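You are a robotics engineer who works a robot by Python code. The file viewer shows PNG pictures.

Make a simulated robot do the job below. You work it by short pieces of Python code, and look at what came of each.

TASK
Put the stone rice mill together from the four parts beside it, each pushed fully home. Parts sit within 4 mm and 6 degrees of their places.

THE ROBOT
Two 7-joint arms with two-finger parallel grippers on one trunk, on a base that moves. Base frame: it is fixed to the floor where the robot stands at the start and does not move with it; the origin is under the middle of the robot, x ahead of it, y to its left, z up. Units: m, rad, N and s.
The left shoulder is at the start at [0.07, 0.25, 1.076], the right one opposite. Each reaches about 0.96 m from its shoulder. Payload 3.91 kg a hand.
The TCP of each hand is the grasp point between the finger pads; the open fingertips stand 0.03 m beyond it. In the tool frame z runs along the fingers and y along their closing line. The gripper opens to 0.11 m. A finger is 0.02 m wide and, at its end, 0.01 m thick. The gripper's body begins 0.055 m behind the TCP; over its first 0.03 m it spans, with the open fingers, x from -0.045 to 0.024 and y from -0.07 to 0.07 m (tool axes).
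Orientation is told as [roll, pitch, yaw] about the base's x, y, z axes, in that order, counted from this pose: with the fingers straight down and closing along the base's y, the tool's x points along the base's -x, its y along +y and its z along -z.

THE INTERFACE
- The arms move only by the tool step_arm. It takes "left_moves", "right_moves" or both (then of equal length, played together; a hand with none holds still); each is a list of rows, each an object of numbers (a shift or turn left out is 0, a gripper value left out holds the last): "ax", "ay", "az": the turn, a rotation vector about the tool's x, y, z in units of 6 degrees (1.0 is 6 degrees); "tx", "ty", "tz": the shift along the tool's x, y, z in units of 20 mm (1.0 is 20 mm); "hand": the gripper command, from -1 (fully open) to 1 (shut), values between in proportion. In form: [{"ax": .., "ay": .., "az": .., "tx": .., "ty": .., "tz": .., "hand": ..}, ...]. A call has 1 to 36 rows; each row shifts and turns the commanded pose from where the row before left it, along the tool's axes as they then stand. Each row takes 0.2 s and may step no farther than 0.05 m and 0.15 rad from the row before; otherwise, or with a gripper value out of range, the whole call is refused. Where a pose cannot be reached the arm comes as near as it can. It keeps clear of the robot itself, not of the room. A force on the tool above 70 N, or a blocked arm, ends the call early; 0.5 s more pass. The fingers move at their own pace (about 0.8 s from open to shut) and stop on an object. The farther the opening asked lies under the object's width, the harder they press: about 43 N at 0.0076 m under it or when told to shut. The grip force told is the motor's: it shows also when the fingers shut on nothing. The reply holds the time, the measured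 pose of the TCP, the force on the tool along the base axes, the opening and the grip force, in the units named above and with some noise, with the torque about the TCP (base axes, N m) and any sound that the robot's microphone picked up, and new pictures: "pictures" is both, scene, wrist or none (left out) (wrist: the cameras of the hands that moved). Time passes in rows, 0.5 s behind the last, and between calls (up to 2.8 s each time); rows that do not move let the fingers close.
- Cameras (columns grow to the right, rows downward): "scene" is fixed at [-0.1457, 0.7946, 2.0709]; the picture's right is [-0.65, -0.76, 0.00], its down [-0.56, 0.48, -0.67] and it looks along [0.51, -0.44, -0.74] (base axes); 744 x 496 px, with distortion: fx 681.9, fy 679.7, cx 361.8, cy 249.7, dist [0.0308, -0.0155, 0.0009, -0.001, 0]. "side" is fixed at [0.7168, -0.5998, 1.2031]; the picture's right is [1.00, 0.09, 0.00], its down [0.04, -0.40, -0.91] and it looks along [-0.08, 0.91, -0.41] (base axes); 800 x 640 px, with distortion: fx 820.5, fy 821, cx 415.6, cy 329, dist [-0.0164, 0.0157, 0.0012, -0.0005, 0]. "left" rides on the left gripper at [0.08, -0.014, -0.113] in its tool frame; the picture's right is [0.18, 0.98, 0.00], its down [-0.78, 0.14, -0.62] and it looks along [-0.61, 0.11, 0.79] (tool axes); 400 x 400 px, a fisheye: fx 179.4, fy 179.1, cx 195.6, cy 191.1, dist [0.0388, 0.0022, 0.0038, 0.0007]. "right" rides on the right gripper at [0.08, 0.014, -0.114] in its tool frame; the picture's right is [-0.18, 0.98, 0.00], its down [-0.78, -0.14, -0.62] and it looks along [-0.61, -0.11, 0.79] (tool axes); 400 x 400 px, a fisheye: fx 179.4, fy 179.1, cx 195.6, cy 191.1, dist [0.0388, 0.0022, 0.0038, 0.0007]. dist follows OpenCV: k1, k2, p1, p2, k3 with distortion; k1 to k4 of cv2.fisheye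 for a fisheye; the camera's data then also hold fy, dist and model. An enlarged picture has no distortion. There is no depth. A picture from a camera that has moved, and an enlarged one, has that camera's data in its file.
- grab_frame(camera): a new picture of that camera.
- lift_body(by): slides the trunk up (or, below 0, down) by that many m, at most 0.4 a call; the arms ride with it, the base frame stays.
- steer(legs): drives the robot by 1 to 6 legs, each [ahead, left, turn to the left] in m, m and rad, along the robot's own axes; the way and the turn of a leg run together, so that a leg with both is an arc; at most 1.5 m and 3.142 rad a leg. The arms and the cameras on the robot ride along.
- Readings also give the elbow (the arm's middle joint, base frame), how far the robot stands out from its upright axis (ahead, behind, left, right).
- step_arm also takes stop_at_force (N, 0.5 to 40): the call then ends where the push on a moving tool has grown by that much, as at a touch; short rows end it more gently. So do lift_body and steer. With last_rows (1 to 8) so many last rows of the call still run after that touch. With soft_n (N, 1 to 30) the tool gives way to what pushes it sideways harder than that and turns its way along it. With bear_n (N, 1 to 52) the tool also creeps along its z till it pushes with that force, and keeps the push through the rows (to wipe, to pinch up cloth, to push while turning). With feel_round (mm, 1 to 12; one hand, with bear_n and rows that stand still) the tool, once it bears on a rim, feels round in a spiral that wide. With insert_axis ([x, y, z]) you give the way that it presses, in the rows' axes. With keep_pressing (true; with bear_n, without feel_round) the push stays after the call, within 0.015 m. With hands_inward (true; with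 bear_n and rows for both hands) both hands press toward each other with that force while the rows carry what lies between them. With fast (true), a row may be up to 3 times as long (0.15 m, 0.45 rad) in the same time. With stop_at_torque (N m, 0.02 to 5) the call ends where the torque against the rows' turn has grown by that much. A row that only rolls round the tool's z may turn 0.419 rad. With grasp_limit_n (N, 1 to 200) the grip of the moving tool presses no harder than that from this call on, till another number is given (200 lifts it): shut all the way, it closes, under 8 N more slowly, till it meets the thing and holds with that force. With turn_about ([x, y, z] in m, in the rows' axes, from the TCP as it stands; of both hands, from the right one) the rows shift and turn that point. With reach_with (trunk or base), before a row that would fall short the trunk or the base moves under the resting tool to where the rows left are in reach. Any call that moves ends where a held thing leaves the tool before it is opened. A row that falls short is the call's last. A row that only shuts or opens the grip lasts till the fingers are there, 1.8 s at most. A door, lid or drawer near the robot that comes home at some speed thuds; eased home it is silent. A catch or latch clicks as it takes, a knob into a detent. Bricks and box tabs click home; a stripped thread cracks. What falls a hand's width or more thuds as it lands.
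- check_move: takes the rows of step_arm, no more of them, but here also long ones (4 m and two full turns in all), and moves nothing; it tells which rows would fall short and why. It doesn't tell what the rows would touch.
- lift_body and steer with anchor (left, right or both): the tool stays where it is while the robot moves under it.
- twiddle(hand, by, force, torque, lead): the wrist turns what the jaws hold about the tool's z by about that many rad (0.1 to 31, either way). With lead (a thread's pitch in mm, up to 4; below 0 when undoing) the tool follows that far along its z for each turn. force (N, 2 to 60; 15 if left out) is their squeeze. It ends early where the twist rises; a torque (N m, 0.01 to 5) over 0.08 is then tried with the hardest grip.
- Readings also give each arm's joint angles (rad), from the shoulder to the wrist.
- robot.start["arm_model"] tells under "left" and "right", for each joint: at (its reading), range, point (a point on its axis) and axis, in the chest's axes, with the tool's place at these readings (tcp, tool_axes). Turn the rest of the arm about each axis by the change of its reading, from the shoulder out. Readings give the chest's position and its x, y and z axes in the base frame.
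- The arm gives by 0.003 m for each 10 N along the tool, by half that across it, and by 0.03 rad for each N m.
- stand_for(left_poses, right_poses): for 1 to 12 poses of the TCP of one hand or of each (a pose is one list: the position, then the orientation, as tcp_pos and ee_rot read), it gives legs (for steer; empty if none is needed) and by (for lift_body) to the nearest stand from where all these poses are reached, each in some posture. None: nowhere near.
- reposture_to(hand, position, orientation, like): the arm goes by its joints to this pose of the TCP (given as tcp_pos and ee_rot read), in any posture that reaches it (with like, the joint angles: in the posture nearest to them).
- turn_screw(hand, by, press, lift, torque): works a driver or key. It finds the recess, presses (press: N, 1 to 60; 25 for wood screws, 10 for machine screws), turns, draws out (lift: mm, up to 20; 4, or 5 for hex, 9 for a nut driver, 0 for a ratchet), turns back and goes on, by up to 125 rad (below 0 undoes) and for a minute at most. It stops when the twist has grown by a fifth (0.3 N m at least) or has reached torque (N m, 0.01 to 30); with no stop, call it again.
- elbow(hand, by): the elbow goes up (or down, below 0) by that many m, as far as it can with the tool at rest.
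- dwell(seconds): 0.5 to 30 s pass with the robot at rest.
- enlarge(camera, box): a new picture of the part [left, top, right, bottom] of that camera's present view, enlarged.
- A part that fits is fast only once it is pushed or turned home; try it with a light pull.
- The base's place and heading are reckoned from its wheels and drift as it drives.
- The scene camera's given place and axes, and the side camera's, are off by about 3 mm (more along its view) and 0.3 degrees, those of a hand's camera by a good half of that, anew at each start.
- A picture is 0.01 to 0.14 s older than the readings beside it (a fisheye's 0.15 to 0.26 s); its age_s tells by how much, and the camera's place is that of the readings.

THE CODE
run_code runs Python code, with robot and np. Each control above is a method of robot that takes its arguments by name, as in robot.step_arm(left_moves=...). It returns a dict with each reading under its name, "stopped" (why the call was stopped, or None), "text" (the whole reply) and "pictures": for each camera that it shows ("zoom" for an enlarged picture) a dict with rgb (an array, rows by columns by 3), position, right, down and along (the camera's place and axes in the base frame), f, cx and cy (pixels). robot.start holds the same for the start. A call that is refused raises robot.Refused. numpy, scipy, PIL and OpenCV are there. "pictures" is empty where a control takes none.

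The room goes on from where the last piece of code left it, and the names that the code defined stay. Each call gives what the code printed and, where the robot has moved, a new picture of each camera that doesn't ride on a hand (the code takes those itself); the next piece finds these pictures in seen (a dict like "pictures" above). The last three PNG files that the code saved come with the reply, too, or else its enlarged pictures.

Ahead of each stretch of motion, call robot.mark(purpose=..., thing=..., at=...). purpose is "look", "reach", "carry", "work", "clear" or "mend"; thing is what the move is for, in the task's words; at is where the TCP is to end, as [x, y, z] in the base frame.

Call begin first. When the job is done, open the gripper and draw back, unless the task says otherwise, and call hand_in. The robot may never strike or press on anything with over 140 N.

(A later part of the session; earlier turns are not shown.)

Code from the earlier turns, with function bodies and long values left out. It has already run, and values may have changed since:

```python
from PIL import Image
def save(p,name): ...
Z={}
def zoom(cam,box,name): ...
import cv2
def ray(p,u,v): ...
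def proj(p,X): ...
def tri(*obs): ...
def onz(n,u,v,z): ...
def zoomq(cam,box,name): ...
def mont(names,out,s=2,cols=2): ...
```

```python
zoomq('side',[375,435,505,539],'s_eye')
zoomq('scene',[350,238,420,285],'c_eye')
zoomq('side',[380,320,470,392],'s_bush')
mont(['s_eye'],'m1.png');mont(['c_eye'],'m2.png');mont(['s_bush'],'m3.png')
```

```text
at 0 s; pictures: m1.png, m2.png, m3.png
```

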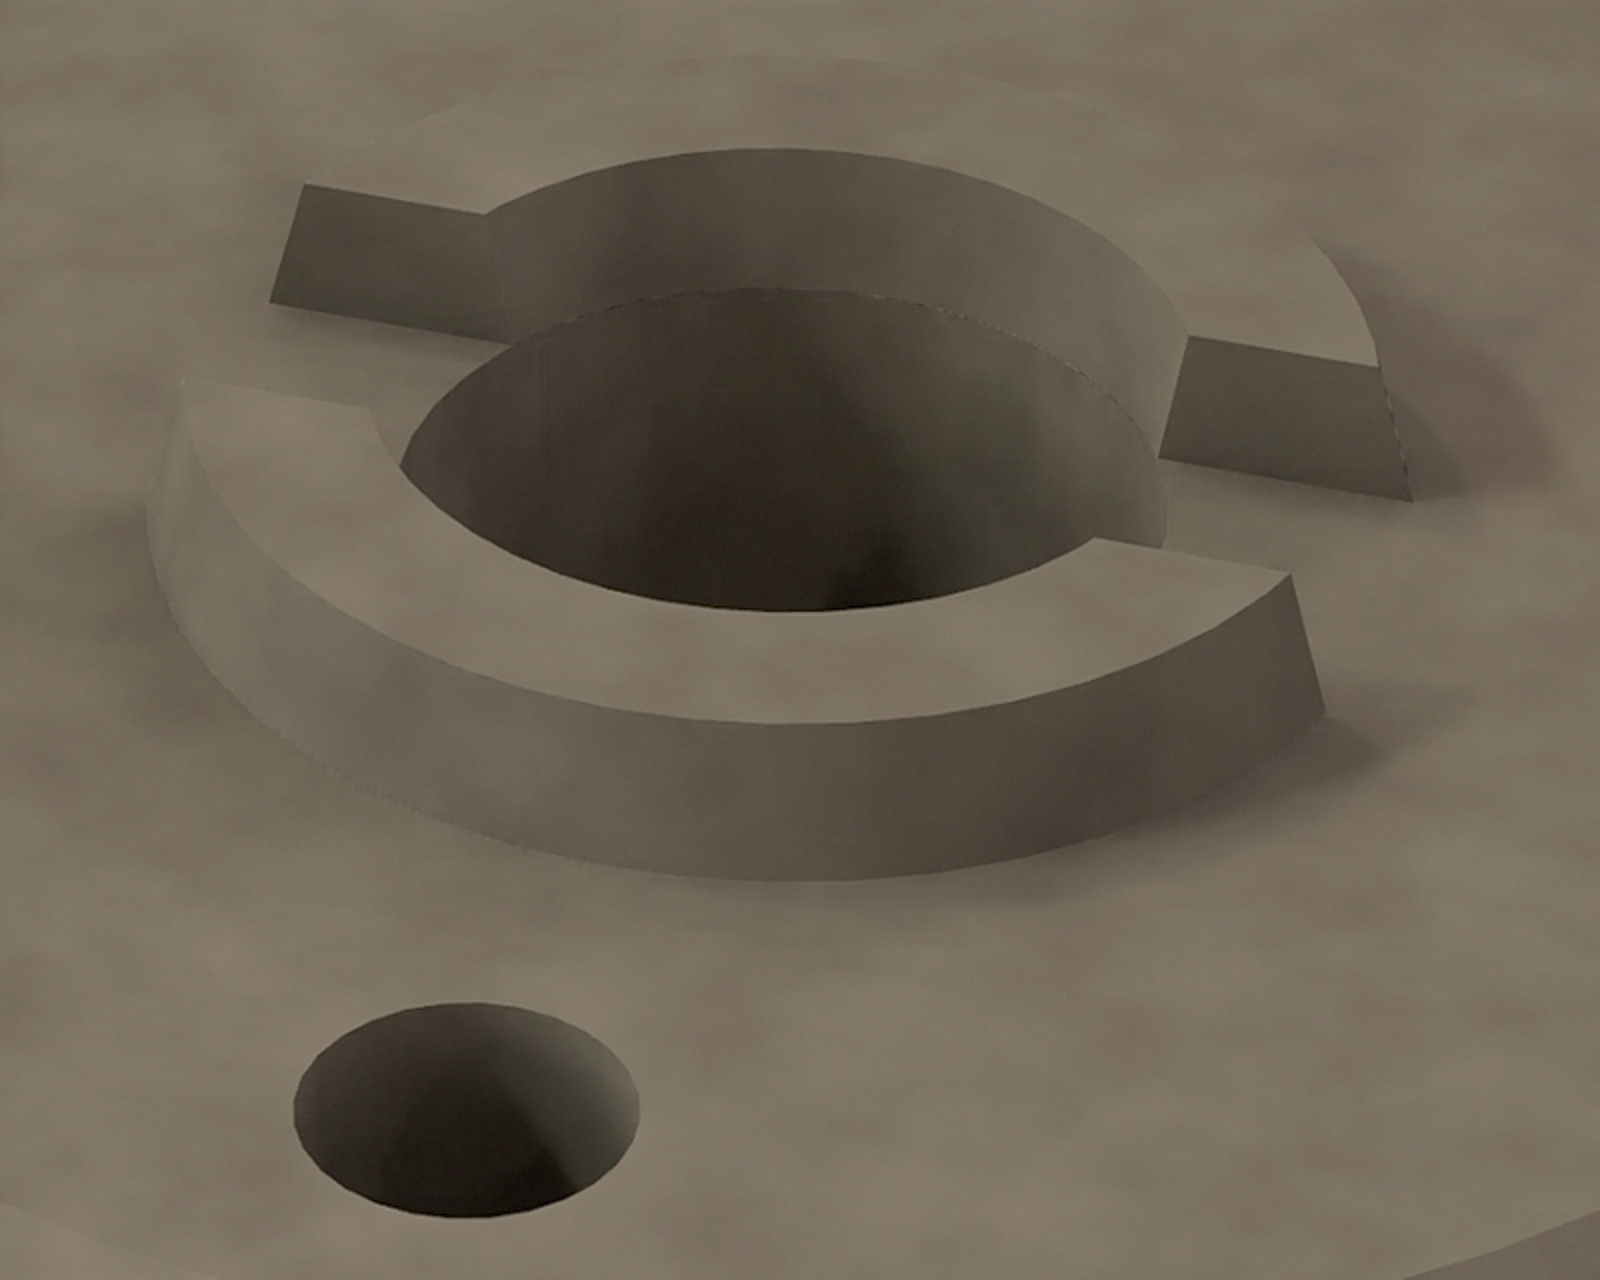

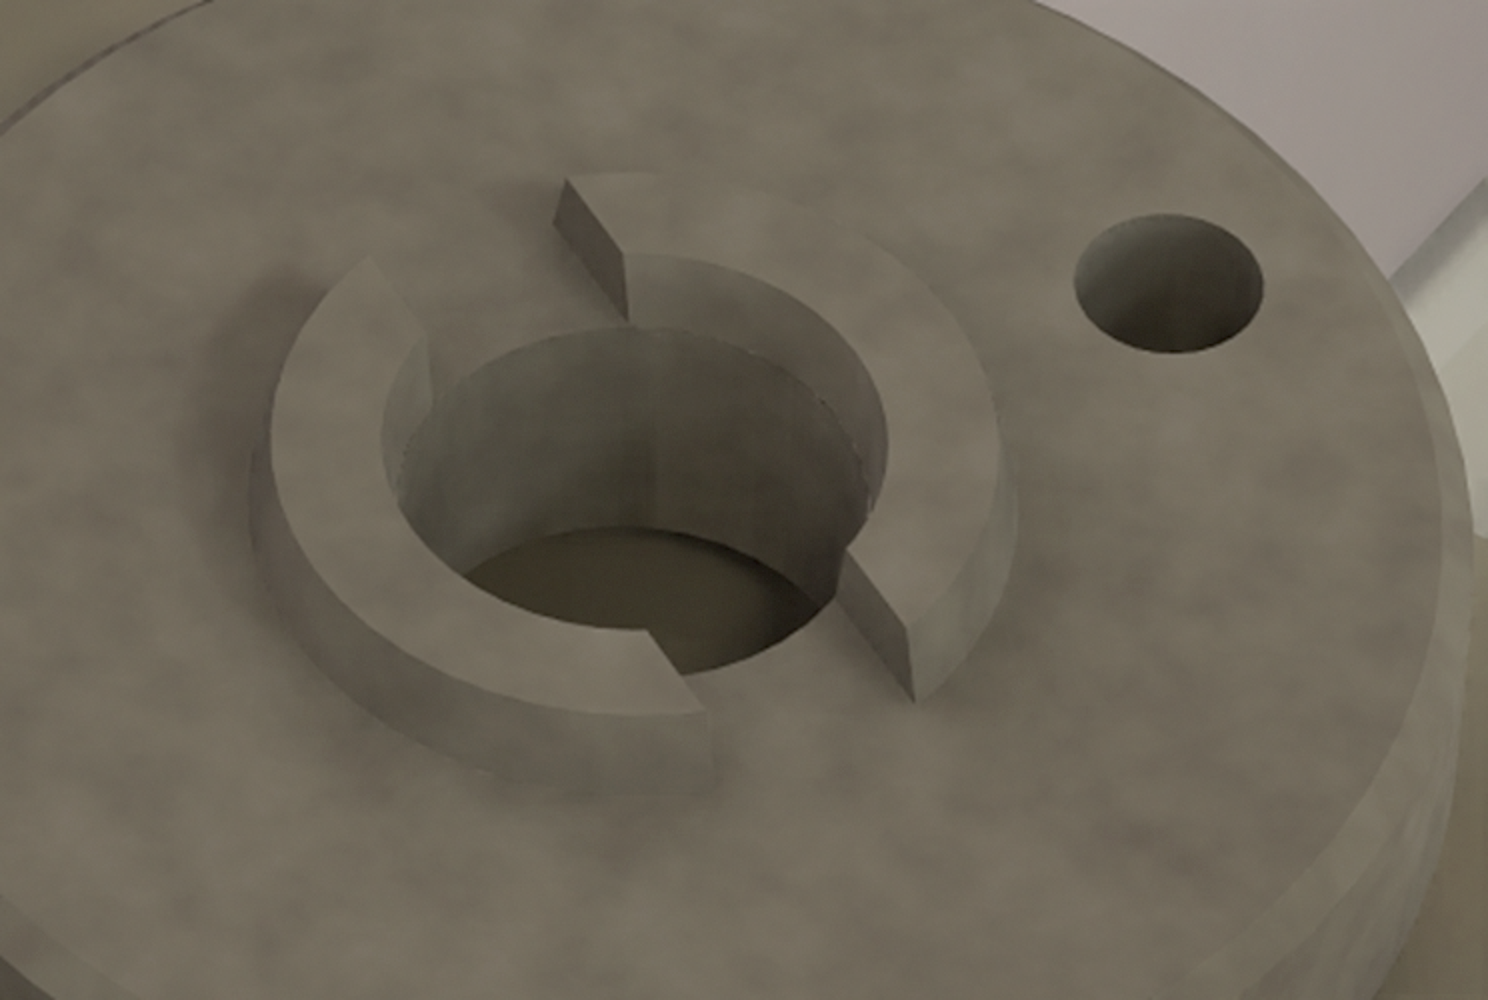

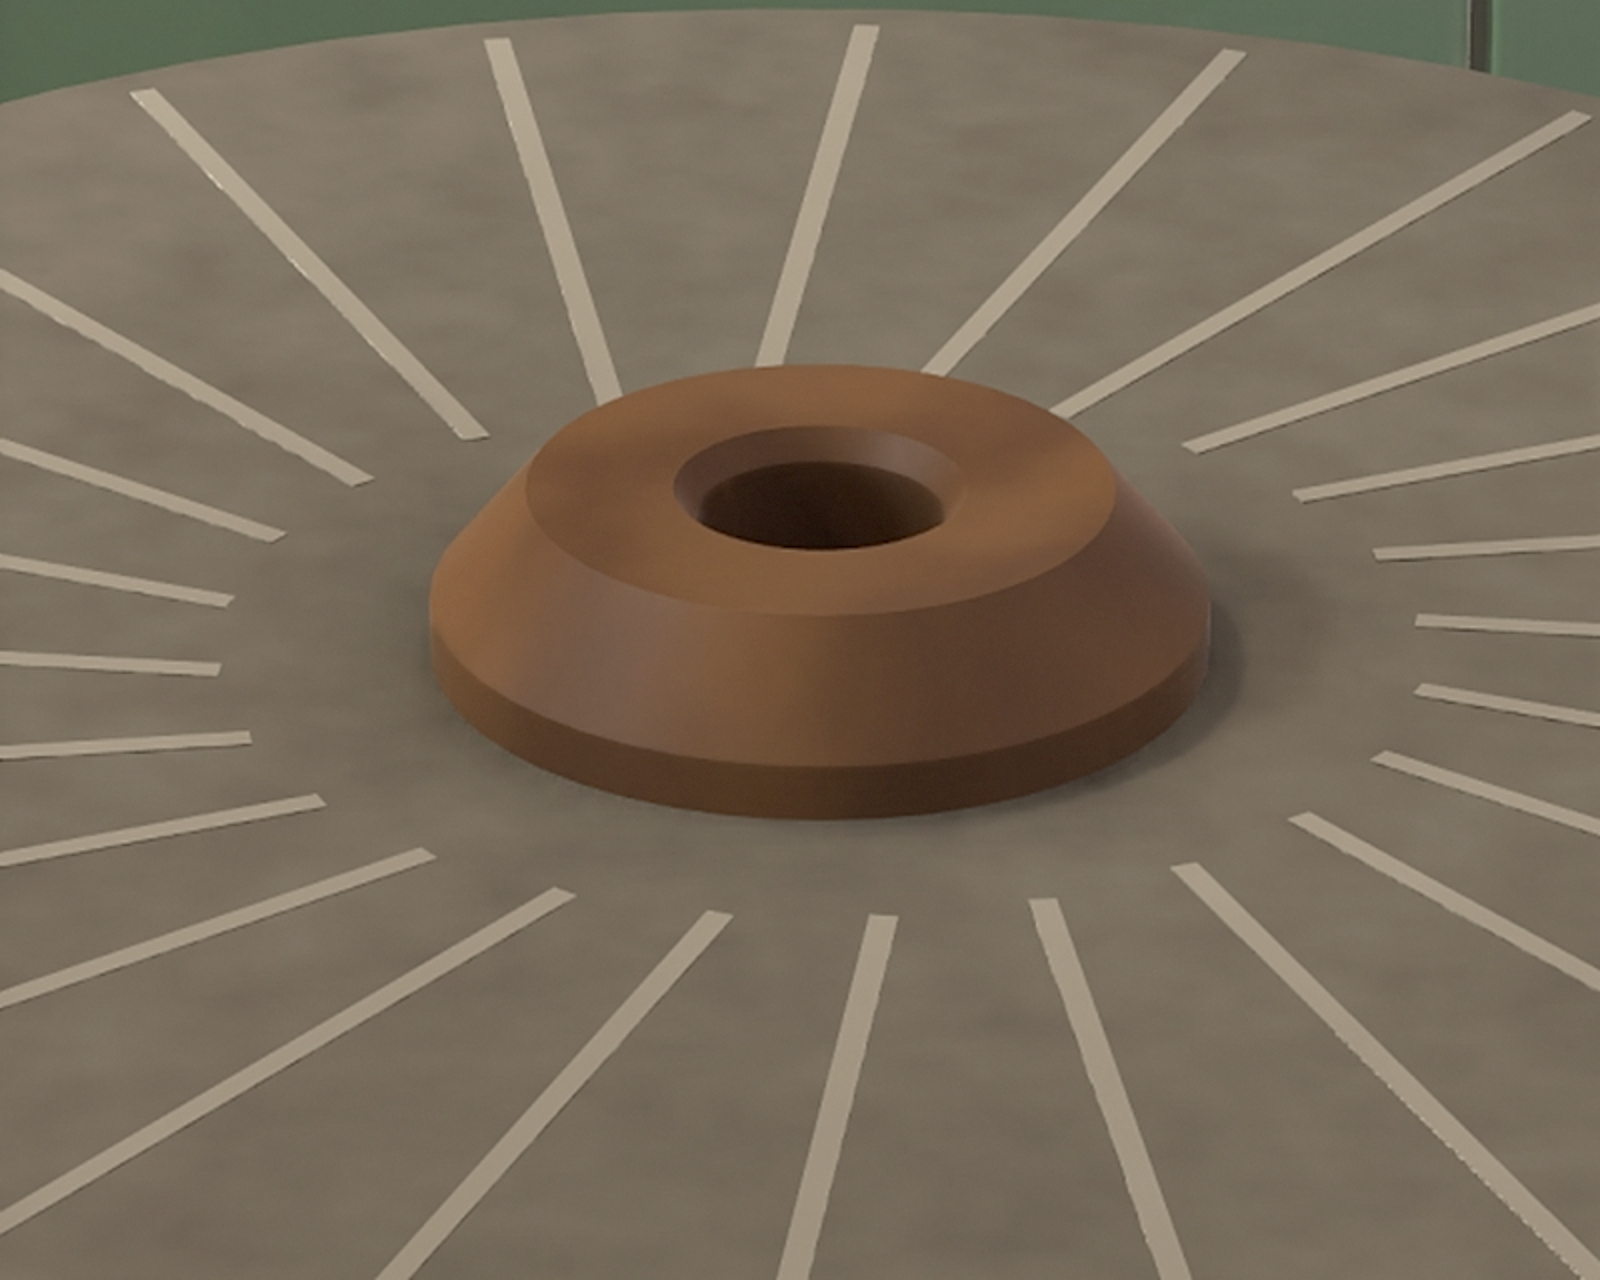

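```python
from scipy.optimize import least_squares
from scipy.spatial.transform import Rotation as Rot
def h(n,u,v): return (n,u/2-.25,v/2-.25)
PTS={
'bush':[h('l_bush',411,437),h('r_bush',379,406),h('s_bush',820,486),('c_bed',320,200)],
'pintop':[h('l_pin',104,474),('s_parts',398,292),('c_parts',452,74)],
'hantop':[h('l_pin',273,611),('s_parts',321,58),('c_parts',319,103)],
'pinhold':[h('l_pin',341,281),('s_parts',370,487),('c_parts',457,217)],
'hanhold':[h('l_pin',619,274),('s_parts',283,354),('c_parts',333,330)],
'rhole':[h('l_run',181,335),h('r_run',191,369),h('s_eye',467,1109),h('c_eye',1169,283)],
'A':[h('l_run',371,282),h('s_eye',183,378),h('c_eye',906,627)],
'B':[h('l_run',477,585),h('r_run',466,582),h('s_eye',1291,573),h('c_eye',567,178)],
'C':[h('l_run',462,539),h('r_run',482,527),h('s_eye',1095,537),h('c_eye',622,254)],
'D':[h('l_run',580,577),h('r_run',617,526),h('s_eye',1189,335),h('c_eye',427,334)],
'E':[h('l_run',590,621),h('r_run',599,586),h('s_eye',1378,367),h('c_eye',372,256)],
'F':[h('l_run',508,333),h('s_eye',305,183),h('c_eye',704,711)],
'G':[h('l_run',522,386),h('s_eye',485,214),h('c_eye',647,630)],
'H':[h('l_run',390,342),h('r_run',556,292),h('s_eye',368,409),h('c_eye',848,548)],
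'Db':[h('r_run',605,490),h('s_eye',1159,457)],
'Eb':[h('r_run',579,566),h('s_eye',1412,501)],
'Bb':[h('l_run',514,578),h('s_eye',1325,711),h('c_eye',553,221)],
'Ab':[h('l_run',413,263),h('c_eye',915,702)],
'barhole':[('s_parts',365,308),('c_parts',227,305)],
'barc':[('s_parts',351,231),('c_parts',108,370)],
'trayc':[('s_parts',571,590),('c_parts',405,141),h('l_pin',386,398)],
}
CAM={'s':'side','c':'scene','l':'left','r':'right'}
COR={k:np.zeros(6) for k in CAM}
def cor(n,c=None):
    p=dict(Z[n]); c=COR[n[0]] if c is None else c
    B=np.stack([p['right'],p['down'],p['along']],1)
    B2=B@Rot.from_rotvec(c[3:]).as_matrix()
    p['position']=np.array(p['position'])+B@c[:3]; p['right'],p['down'],p['along']=B2.T
    return p
def ba(PTS,known={},verbose=True):
    names=list(PTS); X0=np.array([tri(*PTS[k])[0] if len(PTS[k])>1 else known[k][0] for k in names]); ks=list(CAM)
    def res(x):
        r=[]
        C={k:x[6*i:6*i+6] for i,k in enumerate(ks)}
        for k in ks:
            s=np.array([.003,.003,.005,.005,.005,.005]) if k in 'sc' else np.array([.0017,.0017,.0025,.0035,.0035,.0035])
            r+=list(C[k]/s)
        X=x[24:].reshape(-1,3)
        for i,k in enumerate(names):
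            for n,u,v in PTS[k]:
                p=cor(n,C[n[0]]);o,d=ray(p,u,v);e=X[i]-o;e=e-d*(e@d)
                r+=list(e/0.0004)
            if k in known: r+=list((X[i]-known[k][0])/known[k][1])
        zs=np.array([X[names.index(k),2] for k in 'ABCDEFGH']); r+=list((zs-zs.mean())/0.0002)
        r.append((X[names.index('pinhold'),2]-X[names.index('hanhold'),2])/0.0004)
        return np.array(r)
    s=least_squares(res,np.r_[np.zeros(24),X0.ravel()],x_scale=0.001)
    cov=np.linalg.inv(s.jac.T@s.jac); sd=np.sqrt(np.diag(cov))
    for i,k in enumerate(ks): COR[k]=s.x[6*i:6*i+6]; print(k,(COR[k]*1000).round(1))
    X={k:s.x[24+3*i:27+3*i] for i,k in enumerate(names)}
    if verbose:
      for i,k in enumerate(names):
        print(k,X[k].round(4),(sd[24+3*i:27+3*i]*1000).round(1),[round(1000*float(np.linalg.norm(np.cross(X[k]-ray(cor(n),u,v)[0],ray(cor(n),u,v)[1]))),1) for n,u,v in PTS[k]])
    return X
X=ba(PTS)
zoomq('side',[0,110,200,310],'s_rf');zoomq('side',[340,80,440,180],'s_lf')
mont(['s_rf'],'m1.png',s=1);mont(['s_lf'],'m2.png',s=1)
```

```text
s [ 1.6 -0.9 -0.4  2.5 -2.9  2. ]
c [-0.  -0.7  1.   5.   2.7  1.9]
l [ 0.5 -0.6 -2.  -1.8 -0.1  0.8]
r [-0.2 -0.1  1.8 -0.5 -2.1  0.9]
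bush [0.6504 0.2913 0.7857] [1.8 1.5 2.4] [0.2, 0.1, 0.2, 0.1]
pintop [ 0.8834 -0.012   0.8249] [2.1 1.6 2.1] [0.6, 0.2, 0.6]
hantop [0.8679 0.0609 0.8682] [2.  1.5 2. ] [0.6, 0.4, 0.3]
pinhold [ 0.8834 -0.0121  0.7505] [2.2 1.7 2.4] [0.3, 0.4, 0.1]
hanhold [0.8676 0.0607 0.7505] [2.1 1.6 2.4] [0.2, 0.3, 0.4]
rhole [ 0.6667 -0.0587  0.7909] [1.7 1.6 2.1] [0.2, 0.1, 0.1, 0.2]
A [0.6403 0.0091 0.8019] [1.6 1.5 2.1] [0.1, 0.1, 0.2]
B [ 0.7197 -0.0087  0.8019] [1.8 1.5 2.1] [0.1, 0.1, 0.1, 0.2]
C [ 0.7062 -0.0056  0.8019] [1.7 1.5 2.1] [0.2, 0.3, 0.1, 0.2]
D [0.7118 0.0206 0.8018] [1.8 1.5 2.1] [0.4, 0.6, 0.2, 0.1]
E [0.7255 0.0174 0.802 ] [1.8 1.5 2.1] [0.2, 0.2, 0.1, 0.2]
F [0.6465 0.0355 0.8019] [1.7 1.5 2.1] [0.3, 0.3, 0.1]
G [0.6599 0.0322 0.802 ] [1.7 1.5 2.1] [0.1, 0.1, 0.1]
H [0.6541 0.0059 0.802 ] [1.7 1.5 2.1] [0.2, 0.3, 0.2, 0.1]
Db [0.7101 0.0211 0.7911] [1.8 1.6 2.2] [0.1, 0.1]
Eb [0.7285 0.0168 0.7913] [1.8 1.6 2.2] [0.1, 0.1]
Bb [ 0.7224 -0.0096  0.7912] [1.8 1.6 2.1] [0.4, 0.1, 0.3]
Ab [0.6378 0.0097 0.7913] [1.8 1.8 2.4] [0.1, 0.1]
barhole [0.9001 0.0854 0.755 ] [2.2 1.6 2.4] [0.3, 0.3]
barc [0.9043 0.1384 0.7543] [2.2 1.6 2.4] [0.5, 0.5]
trayc [ 0.9435 -0.0344  0.7324] [2.3 1.7 2.5] [0.1, 0.3, 0.3]
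at 0 s; pictures: m1.png, m2.png
```

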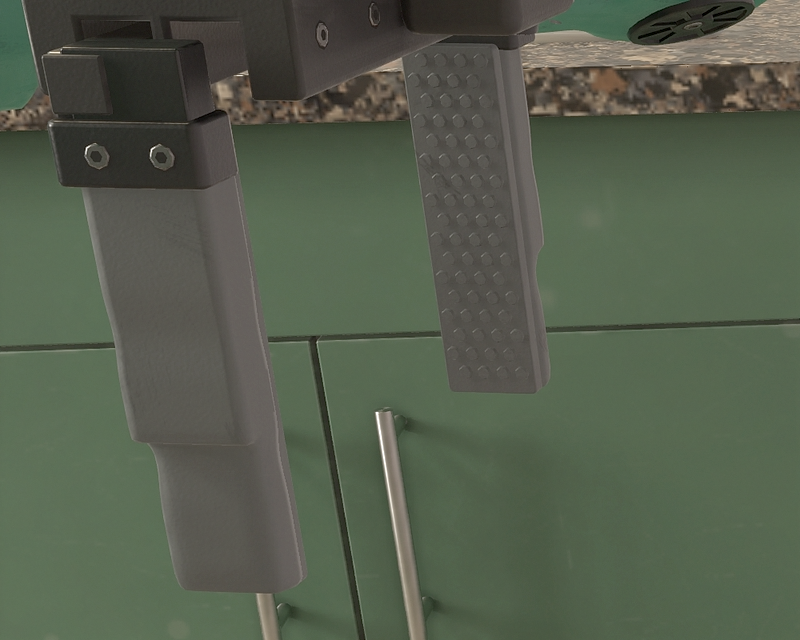

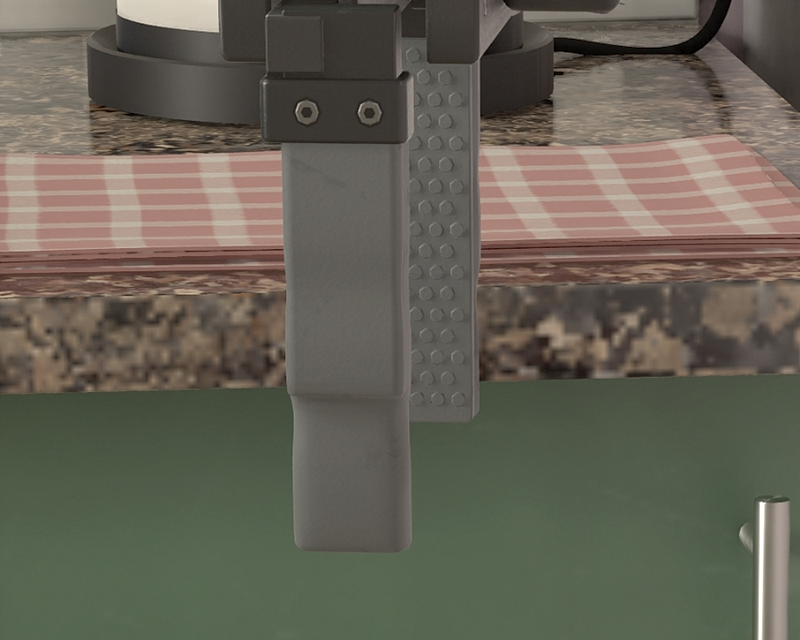

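```python
S=robot.start
R0=np.diag([-1.,1,-1])
def Rof(rpy): return Rot.from_euler('xyz',rpy).as_matrix()@R0
def tp(S,hand,v): return np.array(S[hand+'_tcp_pos'])+Rof(S[hand+'_ee_rot'])@np.array(v)
K={'rf1':(tp(S,'right',[0,.055,.03]),.001),'rf2':(tp(S,'right',[0,-.064,.03]),.001),'lf2':(tp(S,'left',[0,-.064,.03]),.001),'lf1':(tp(S,'left',[0,.055,.03]),.001)}
P2={'rf1':[('s_rf',493,393)],'rf2':[('s_rf',234,592)],'lf2':[('s_lf',352,551)],'lf1':[('s_lf',421,421)]}
for k in K: print(k,proj(cor(P2[k][0][0]),K[k][0]),proj(Z[P2[k][0][0]],K[k][0]),P2[k])
X=ba({**PTS,**P2},K)
```

```text
rf1 [[492.81160169 407.04241802]] [[491.66577941 393.98838399]] [('s_rf', 493, 393)]
rf2 [[235.90297023 606.56891412]] [[235.35279644 592.36380107]] [('s_rf', 234, 592)]
lf2 [[354.12023454 575.10430958]] [[349.72763784 555.38104518]] [('s_lf', 352, 551)]
lf1 [[427.66925812 442.36191726]] [[422.70639731 423.18743148]] [('s_lf', 421, 421)]
s [ 1.4  0.5 -1.  -0.  -1.8  1.7]
c [ 0.1 -0.3 -0.3  4.5  2.8  1.4]
l [ 0.2 -1.3 -0.4 -1.2  0.6  1.2]
r [-0.4 -0.8  3.7  0.2 -4.3  0. ]
bush [0.6513 0.2907 0.7817] [0.9 1.4 1.1] [0.1, 0.2, 0.2, 0.1]
pintop [ 0.8846 -0.0129  0.8218] [1.2 1.3 1.3] [0.6, 0.2, 0.6]
hantop [0.869  0.0601 0.8652] [1.1 1.3 1.2] [0.6, 0.5, 0.2]
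pinhold [ 0.8847 -0.0131  0.7471] [1.3 1.3 1.4] [0.3, 0.4, 0.1]
hanhold [0.8689 0.0598 0.747 ] [1.2 1.3 1.4] [0.2, 0.3, 0.4]
rhole [ 0.6674 -0.06    0.7877] [0.9 1.3 1.1] [0.2, 0.1, 0.1, 0.2]
A [0.641  0.0079 0.7987] [0.9 1.3 1. ] [0.1, 0.1, 0.2]
B [ 0.7205 -0.0098  0.7987] [1.  1.3 1.1] [0.1, 0.1, 0.1, 0.1]
C [ 0.707  -0.0067  0.7987] [0.9 1.3 1.1] [0.2, 0.3, 0.1, 0.2]
D [0.7126 0.0195 0.7986] [0.9 1.2 1.1] [0.4, 0.6, 0.2, 0.1]
E [0.7263 0.0163 0.7988] [1.  1.3 1.1] [0.2, 0.1, 0.1, 0.2]
F [0.6472 0.0344 0.7987] [0.9 1.3 1. ] [0.3, 0.2, 0.1]
G [0.6606 0.0311 0.7987] [0.9 1.3 1. ] [0.1, 0.1, 0.0]
H [0.6548 0.0048 0.7988] [0.9 1.2 1. ] [0.3, 0.3, 0.2, 0.1]
Db [0.7109 0.02   0.7878] [1.  1.3 1.2] [0.0, 0.0]
Eb [0.7293 0.0157 0.7881] [1.  1.3 1.2] [0.1, 0.1]
Bb [ 0.7232 -0.0107  0.788 ] [1.  1.3 1.2] [0.4, 0.1, 0.3]
Ab [0.6384 0.0086 0.7881] [1.1 1.6 1.6] [0.1, 0.1]
barhole [0.9015 0.0845 0.7515] [1.2 1.4 1.4] [0.3, 0.3]
barc [0.9056 0.1377 0.7506] [1.2 1.4 1.4] [0.4, 0.4]
trayc [ 0.9449 -0.0355  0.729 ] [1.4 1.4 1.5] [0.1, 0.4, 0.3]
rf1 [ 0.4847 -0.0691  1.0327] [0.7 0.9 0.7] [0.1]
rf2 [ 0.4845 -0.1884  1.0329] [0.8 0.9 0.8] [0.0]
lf2 [0.5967 0.3367 0.9898] [0.7 1.  0.7] [0.1]
lf1 [0.596  0.4555 0.9895] [0.7 1.  0.7] [0.1]
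at 0 s; pictures: none, as the robot has not moved
```

```python
def oz(n,u,v,z): return onz(cor(n),u,v,z)
def rad(n,u,v,c):
    # distance of the ray from vertical axis at c, and height of closest approach
    o,d=ray(cor(n),u,v); t=((np.array(c[:2])-o[:2])@d[:2])/(d[:2]@d[:2]); P=o+t*d
    return round(float(np.cross(d[:2]/np.linalg.norm(d[:2]),np.array(c[:2])-P[:2]))*1000,1),round(P[2],4)
def front(n,u,v,c,r):
    o,d=ray(cor(n),u,v); e=o[:2]-np.array(c[:2]); a=d[:2]@d[:2];b=e@d[:2];cc=e@e-r*r
    t=(-b-np.sqrt(b*b-a*cc))/a; return (o+t*d).round(4)
eye=np.mean([X[k] for k in 'ABCDEFGH'],0);print('eye',eye, 'slot dir',np.degrees(np.arctan2(*(X['B']+X['E']-X['A']-X['F'])[[1,0]])),'slot w',np.linalg.norm(X['C']-X['D']),np.linalg.norm(X['A']-X['F']))
for k in ['A','B','C','D','E','F','G','H','Db','Eb','Bb','Ab','rhole']: print(k,np.linalg.norm((X[k]-eye)[:2]).round(4),end='; ')
print('\nhole dir',np.degrees(np.arctan2(*(X['rhole']-eye)[[1,0]])))
print('rhole r',rad(*h('s_eye',293,1109),X['rhole']),rad(*h('s_eye',640,1109),X['rhole']))
print('runner r',rad('s_run',68,290,eye),rad('s_run',724,290,eye))
R=.1
print('runner front',front('s_run',396,472,eye,R),front('s_run',396,562,eye,R))
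b=X['bush']
print('bush',[rad(*h('s_bush',u,v),b) for u,v in [(673,486),(967,486),(698,513),(945,513),(526,488),(1116,488),(430,610),(1211,610)]])
print(front(*h('s_bush',820,767),b,.0245),front(*h('s_bush',820,820),b,.0245))
print('bed',rad('s_bed',48,330,b),rad('s_bed',762,330,b),front('s_bed',400,431,b,.112),front('s_bed',200,532,b,.112))
p=X['pintop']
print('pin',[rad('s_parts',u,v,p) for u,v in [(381,305),(413,305),(371,378),(404,378),(358,385),(410,388),(345,480),(397,484)]])
print('holder',rad('s_parts',311,490,p),rad('s_parts',428,490,p),front('s_parts',362,566,p,.018))
p=X['hantop']
print('handle',[rad('s_parts',u,v,p) for u,v in [(286,68),(354,70),(253,345),(318,350)]])
zt=.7512
for nm,a in dict(a=('c_parts',108,370),b=('c_parts',157,400),c=('s_parts',351,231),d=('s_parts',456,393),e=('s_parts',412,395),f=('c_parts',292,214),g=('c_parts',298,279),hl=('s_parts',349,308),hr=('c_parts',211,305),hr2=('c_parts',243,305)).items(): print(nm,oz(*a,zt).round(4))
print('bar bottom', rad('s_parts',449,441,oz('s_parts',456,393,zt)),rad('c_parts',160,437,oz('c_parts',157,400,zt)))
print('table',[oz(*a,.72).round(3) for a in [('s_parts',615,612),('s_parts',166,0),('c_parts',377,140)]])
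```

```text
eye [0.68374953 0.0121786  0.79872458] slot dir -12.737793116350328 slot w 0.026840006299188746 0.027182768353468872
A 0.043; B 0.0429; C 0.03; D 0.0298; E 0.0428; F 0.0428; G 0.0299; H 0.0299; Db 0.0282; Eb 0.0457; Bb 0.0456; Ab 0.0455; rhole 0.074; 
hole dir -102.76224123912037
rhole r (-11.3, np.float64(0.788)) (11.5, np.float64(0.7879))
runner r (-99.8, np.float64(0.782)) (99.7, np.float64(0.7859))
runner front [ 0.6903 -0.0876  0.7843] [ 0.6906 -0.0876  0.7537]
bush [(-9.8, np.float64(0.7817)), (10.1, np.float64(0.7818)), (-8.1, np.float64(0.7796)), (8.7, np.float64(0.7797)), (-19.7, np.float64(0.7816)), (20.2, np.float64(0.7818)), (-26.3, np.float64(0.7726)), (26.8, np.float64(0.7728))]
[0.6534 0.2663 0.7726] [0.6534 0.2663 0.7686]
bed (-113.4, np.float64(0.7476)) (114.3, np.float64(0.7487)) [0.6589 0.179  0.7662] [0.5986 0.1919 0.722 ]
pin [(-4.5, np.float64(0.8161)), (4.8, np.float64(0.8183)), (-4.2, np.float64(0.7887)), (5.5, np.float64(0.7912)), (-7.8, np.float64(0.7852)), (7.7, np.float64(0.788)), (-7.5, np.float64(0.748)), (8.4, np.float64(0.7508))]
holder (-17.5, np.float64(0.7414)) (17.9, np.float64(0.7514)) [ 0.8812 -0.0306  0.7298]
handle [(-11.1, np.float64(0.8594)), (10.6, np.float64(0.8621)), (-10.8, np.float64(0.7482)), (11.3, np.float64(0.7508))]
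a [0.9046 0.138  0.7512]
b [0.8807 0.1334 0.7512]
c [0.9059 0.1372 0.7512]
d [0.9224 0.0353 0.7512]
e [0.9072 0.0328 0.7512]
f [0.9238 0.0362 0.7512]
g [0.8953 0.0558 0.7512]
hl [0.8955 0.0841 0.7512]
hr [0.906  0.0889 0.7512]
hr2 [0.8982 0.0798 0.7512]
bar bottom (0.4, np.float64(0.7312)) (-0.3, np.float64(0.7309))
table [array([ 0.96 , -0.034,  0.72 ]), array([0.867, 0.4  , 0.72 ]), array([ 0.959, -0.033,  0.72 ])]
at 0 s; pictures: none, as the robot has not moved
```

```python
zoomq('scene',[400,190,500,290],'c_wall1');zoomq('scene',[170,420,270,496],'c_wall2');zoomq('left',[195,100,315,160],'l_wall')
mont(['c_wall1'],'m1.png',s=1);mont(['c_wall2'],'m2.png',s=1);mont(['l_wall'],'m3.png',s=2)
```

```text
at 0 s; pictures: m1.png, m2.png, m3.png
```

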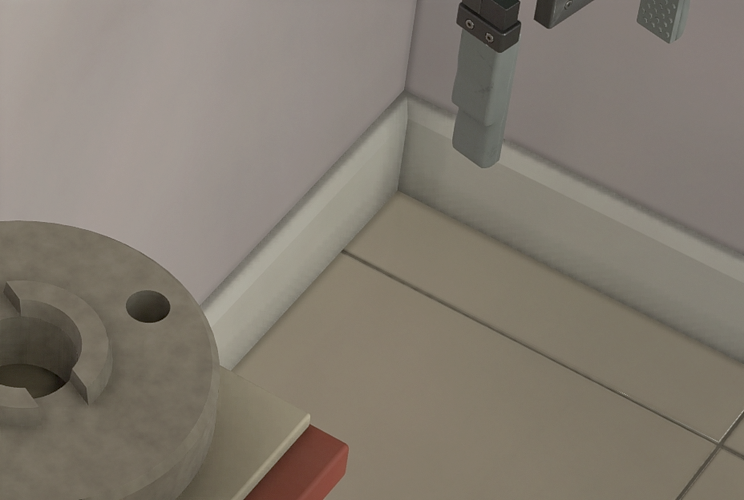

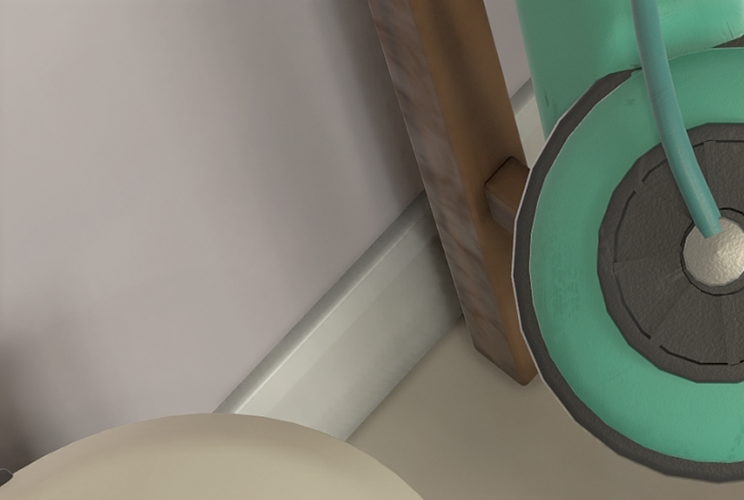

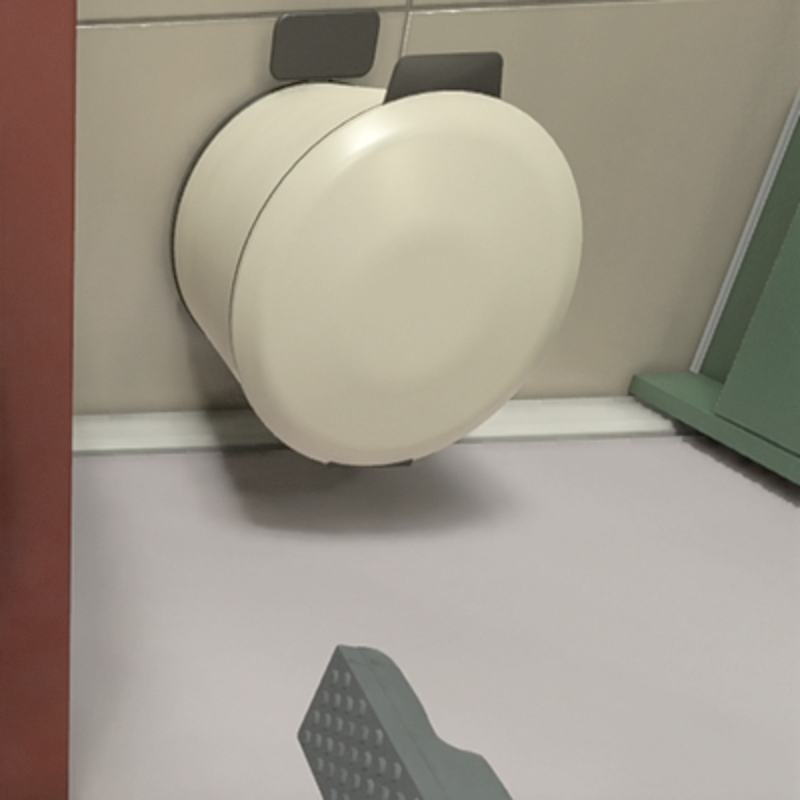

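```python
W=[oz(*a,0) for a in [('c_wall1',399,190),('c_wall1',232,370),('c_wall2',462,318),('c_wall2',347,440),h('l_wall',76,415),h('l_wall',625,397)]]
print(np.round(W,3))
W=np.array(W);k=np.polyfit(W[:,1],W[:,0],1);print(k,np.degrees(np.arctan(k[0])))
nw=np.array([1,-k[0],0]);nw/=np.linalg.norm(nw)
print('skirt d',W@nw)
for n in ['pintop','hantop','barhole','trayc']: print(n,X[n]@nw)
print('table back',np.array([.96,-.034,0])@nw,np.array([.867,.4,0])@nw)
print('corner top',rad('c_wall1',405,92,W[0]+[.015,-.012,0]))
for z in (.09,.1,.11):print(z,[ (oz(*a,z)@nw).round(3) for a in [('c_wall1',405,92),('c_wall1',203,302),('c_wall2',217,408),h('l_wall',76,454),h('l_wall',690,434)]])
print('table front',oz('c_wall1',348,446,.72),oz('left0',207,46.5,.72),oz('left0',207.5,196,.72))
print('base',oz('right0',205,46,.03),oz('right0',205,42,.2))
y=np.radians(12)
print(robot.stand_for(left_poses=[[.885,-.013,.80,0,0,y],[.651,.291,.82,0,0,y],[.9,.085,.765,0,0,y]],right_poses=[[.869,.06,.85,0,0,y],[.684,.012,.82,0,0,-y],[.651,.291,.84,0,0,0]]))
print(robot.stand_for(left_poses=[[.651,.291,.82,0,0,y],[.9,.085,.765,0,0,y+np.pi/2]],right_poses=[[.885,-.013,.80,0,0,y],[.869,.06,.85,0,0,y],[.684,.012,.82,0,0,-y],[.651,.291,.84,0,0,0]]))
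```

```text
[[ 1.124 -0.839  0.   ]
 [ 1.071 -0.588  0.   ]
 [ 0.843  0.47   0.   ]
 [ 0.828  0.545  0.   ]
 [ 0.832  0.527  0.   ]
 [ 0.7    1.143  0.   ]]
[-0.21421781  0.94453949] -12.091037014784394
skirt d [0.92340282 0.92406708 0.92276767 0.92372782 0.92357832 0.92397135]
pintop 0.8622255988505811
hantop 0.8623223575378561
barhole 0.8991822970087977
trayc 0.916495585783955
table back 0.9315815450600308 0.9315527269034788
corner top (-2.3, np.float64(0.0969))
0.09 [np.float64(0.941), np.float64(0.943), np.float64(0.943), np.float64(0.938), np.float64(0.938)]
0.1 [np.float64(0.936), np.float64(0.938), np.float64(0.938), np.float64(0.935), np.float64(0.935)]
0.11 [np.float64(0.932), np.float64(0.934), np.float64(0.933), np.float64(0.932), np.float64(0.932)]
table front [ 0.57092808 -0.11598939  0.72      ] [0.46202724 0.3988394  0.72      ] [0.84650943 0.48065577 0.72      ]
base [ 0.27122188 -0.03674672  0.03      ] [ 0.27144475 -0.04425673  0.2       ]
{'stopped': None, 'text': 'legs: [[0.3, 0.075, 0.0]]\nby: 0.0', 'legs': [[0.3, 0.075, 0.0]], 'by': 0.0, 'pictures': {}}
{'stopped': None, 'text': 'legs: [[0.3, 0.075, 0.0]]\nby: 0.0', 'legs': [[0.3, 0.075, 0.0]], 'by': 0.0, 'pictures': {}}
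at 0 s; pictures: scene, side
```

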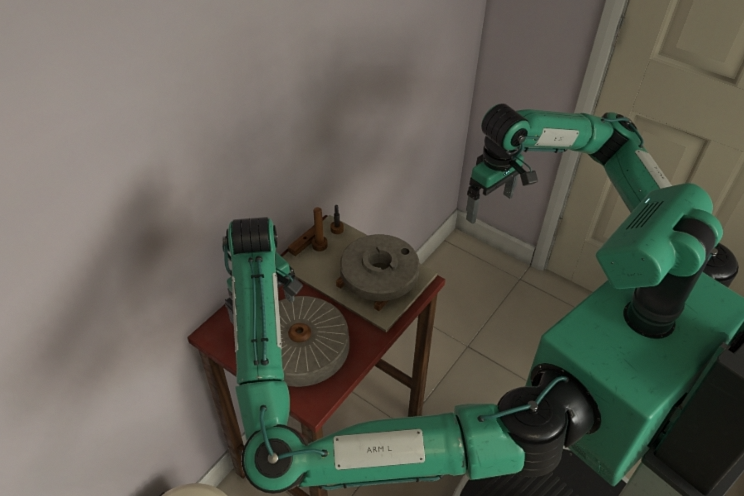

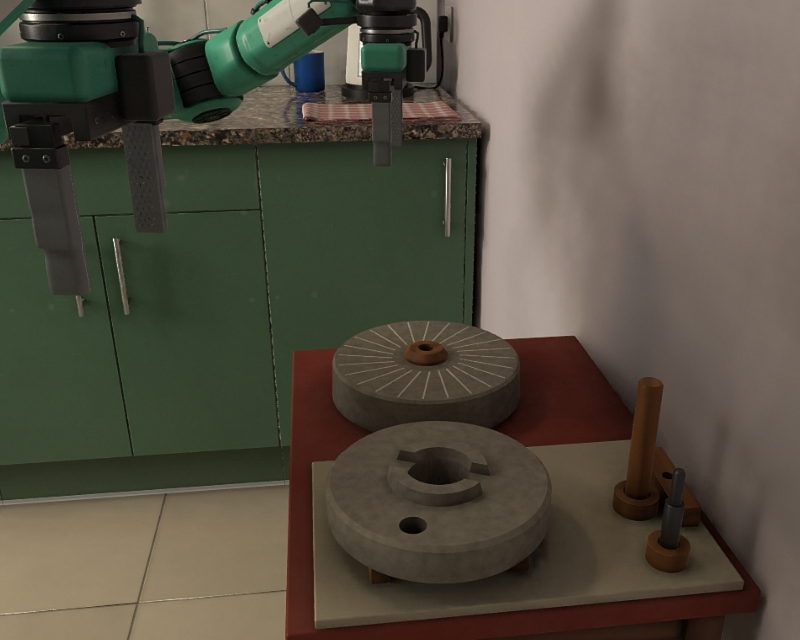

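```python
zoomq('side',[290,0,500,170],'s_lh');zoomq('scene',[440,90,640,230],'c_rh');zoomq('scene',[283,222,333,258],'c_bar')
mont(['s_lh'],'m1.png',s=1);mont(['c_rh'],'m2.png',s=2);mont(['c_bar'],'m3.png',s=2)
```

```text
at 0 s; pictures: m1.png, m2.png, m3.png
```

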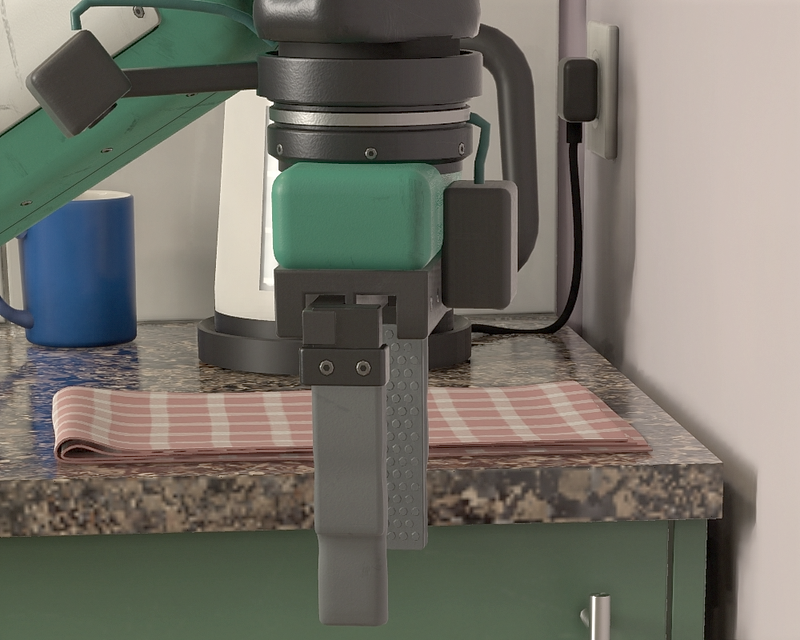

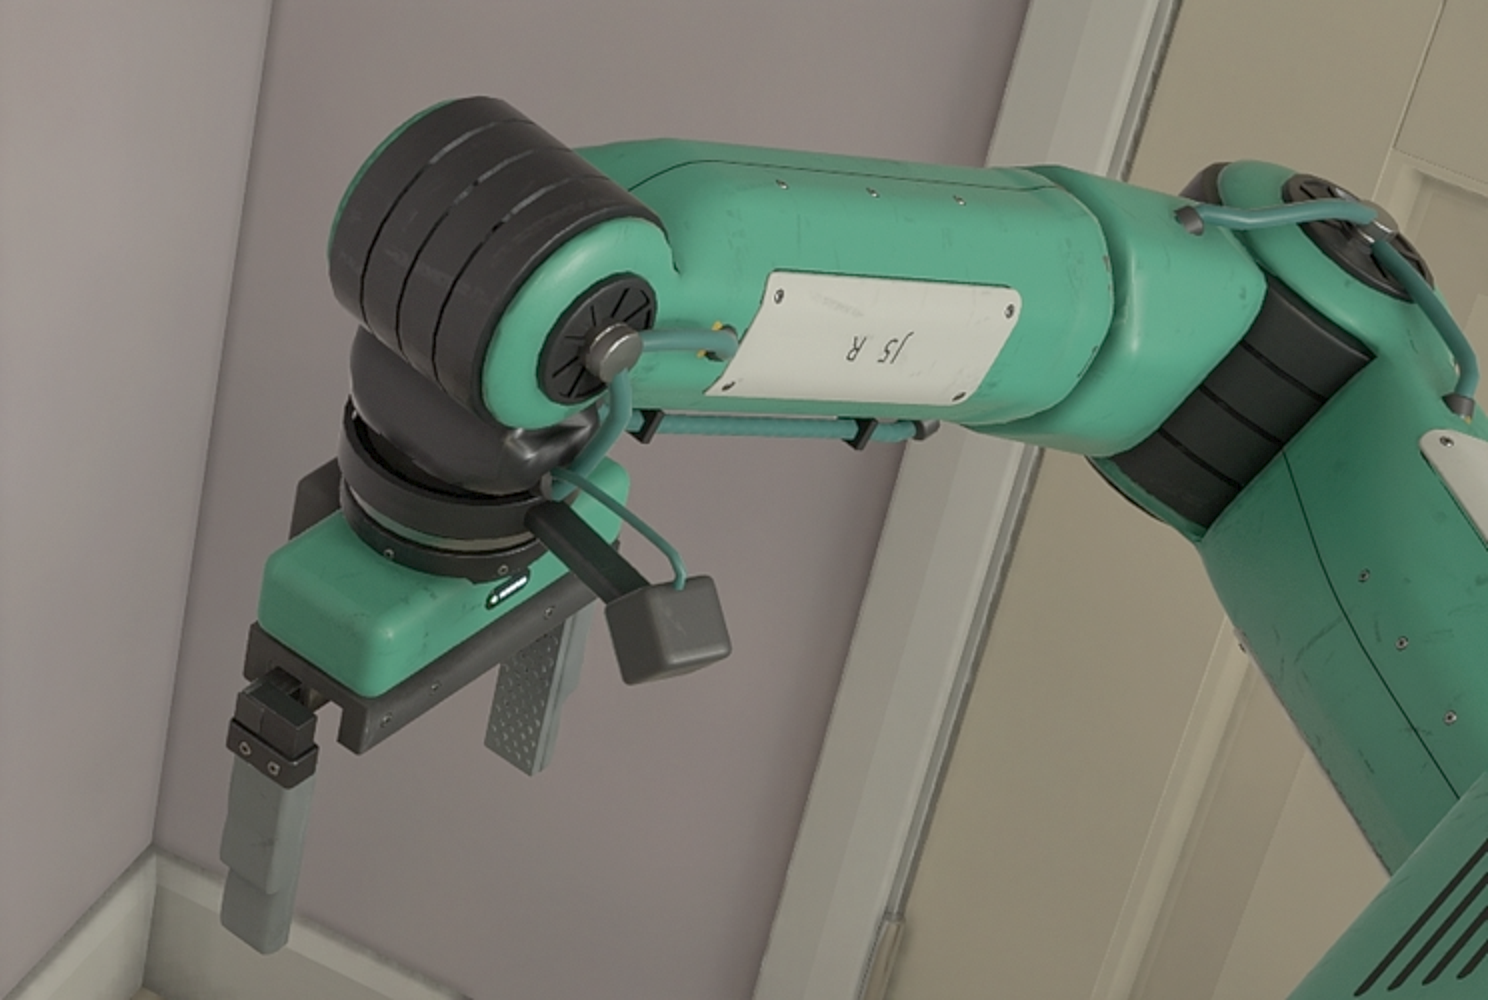

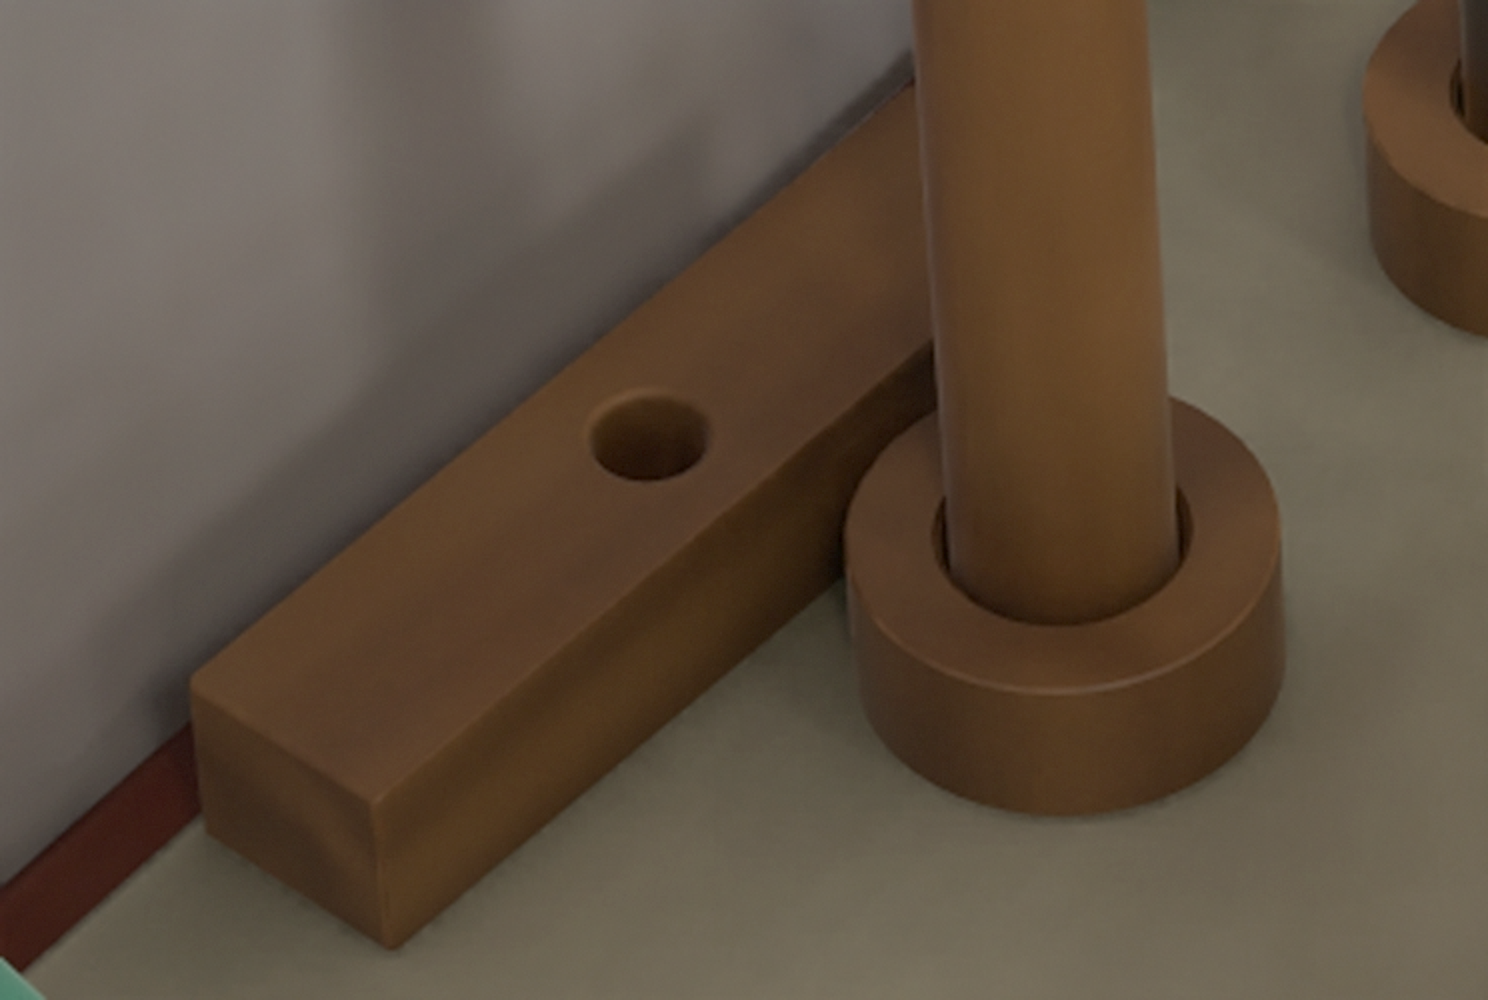

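```python
zoomq('side',[620,440,735,532],'s_bar');zoomq('side',[600,460,750,580],'s_pin')
mont(['s_bar'],'m1.png',s=2);mont(['s_pin'],'m2.png',s=2)
zoomq('scene',[280,290,480,470],'c_legs');mont(['c_legs'],'m3.png',s=1)
```

```text
at 0 s; pictures: m1.png, m2.png, m3.png
```

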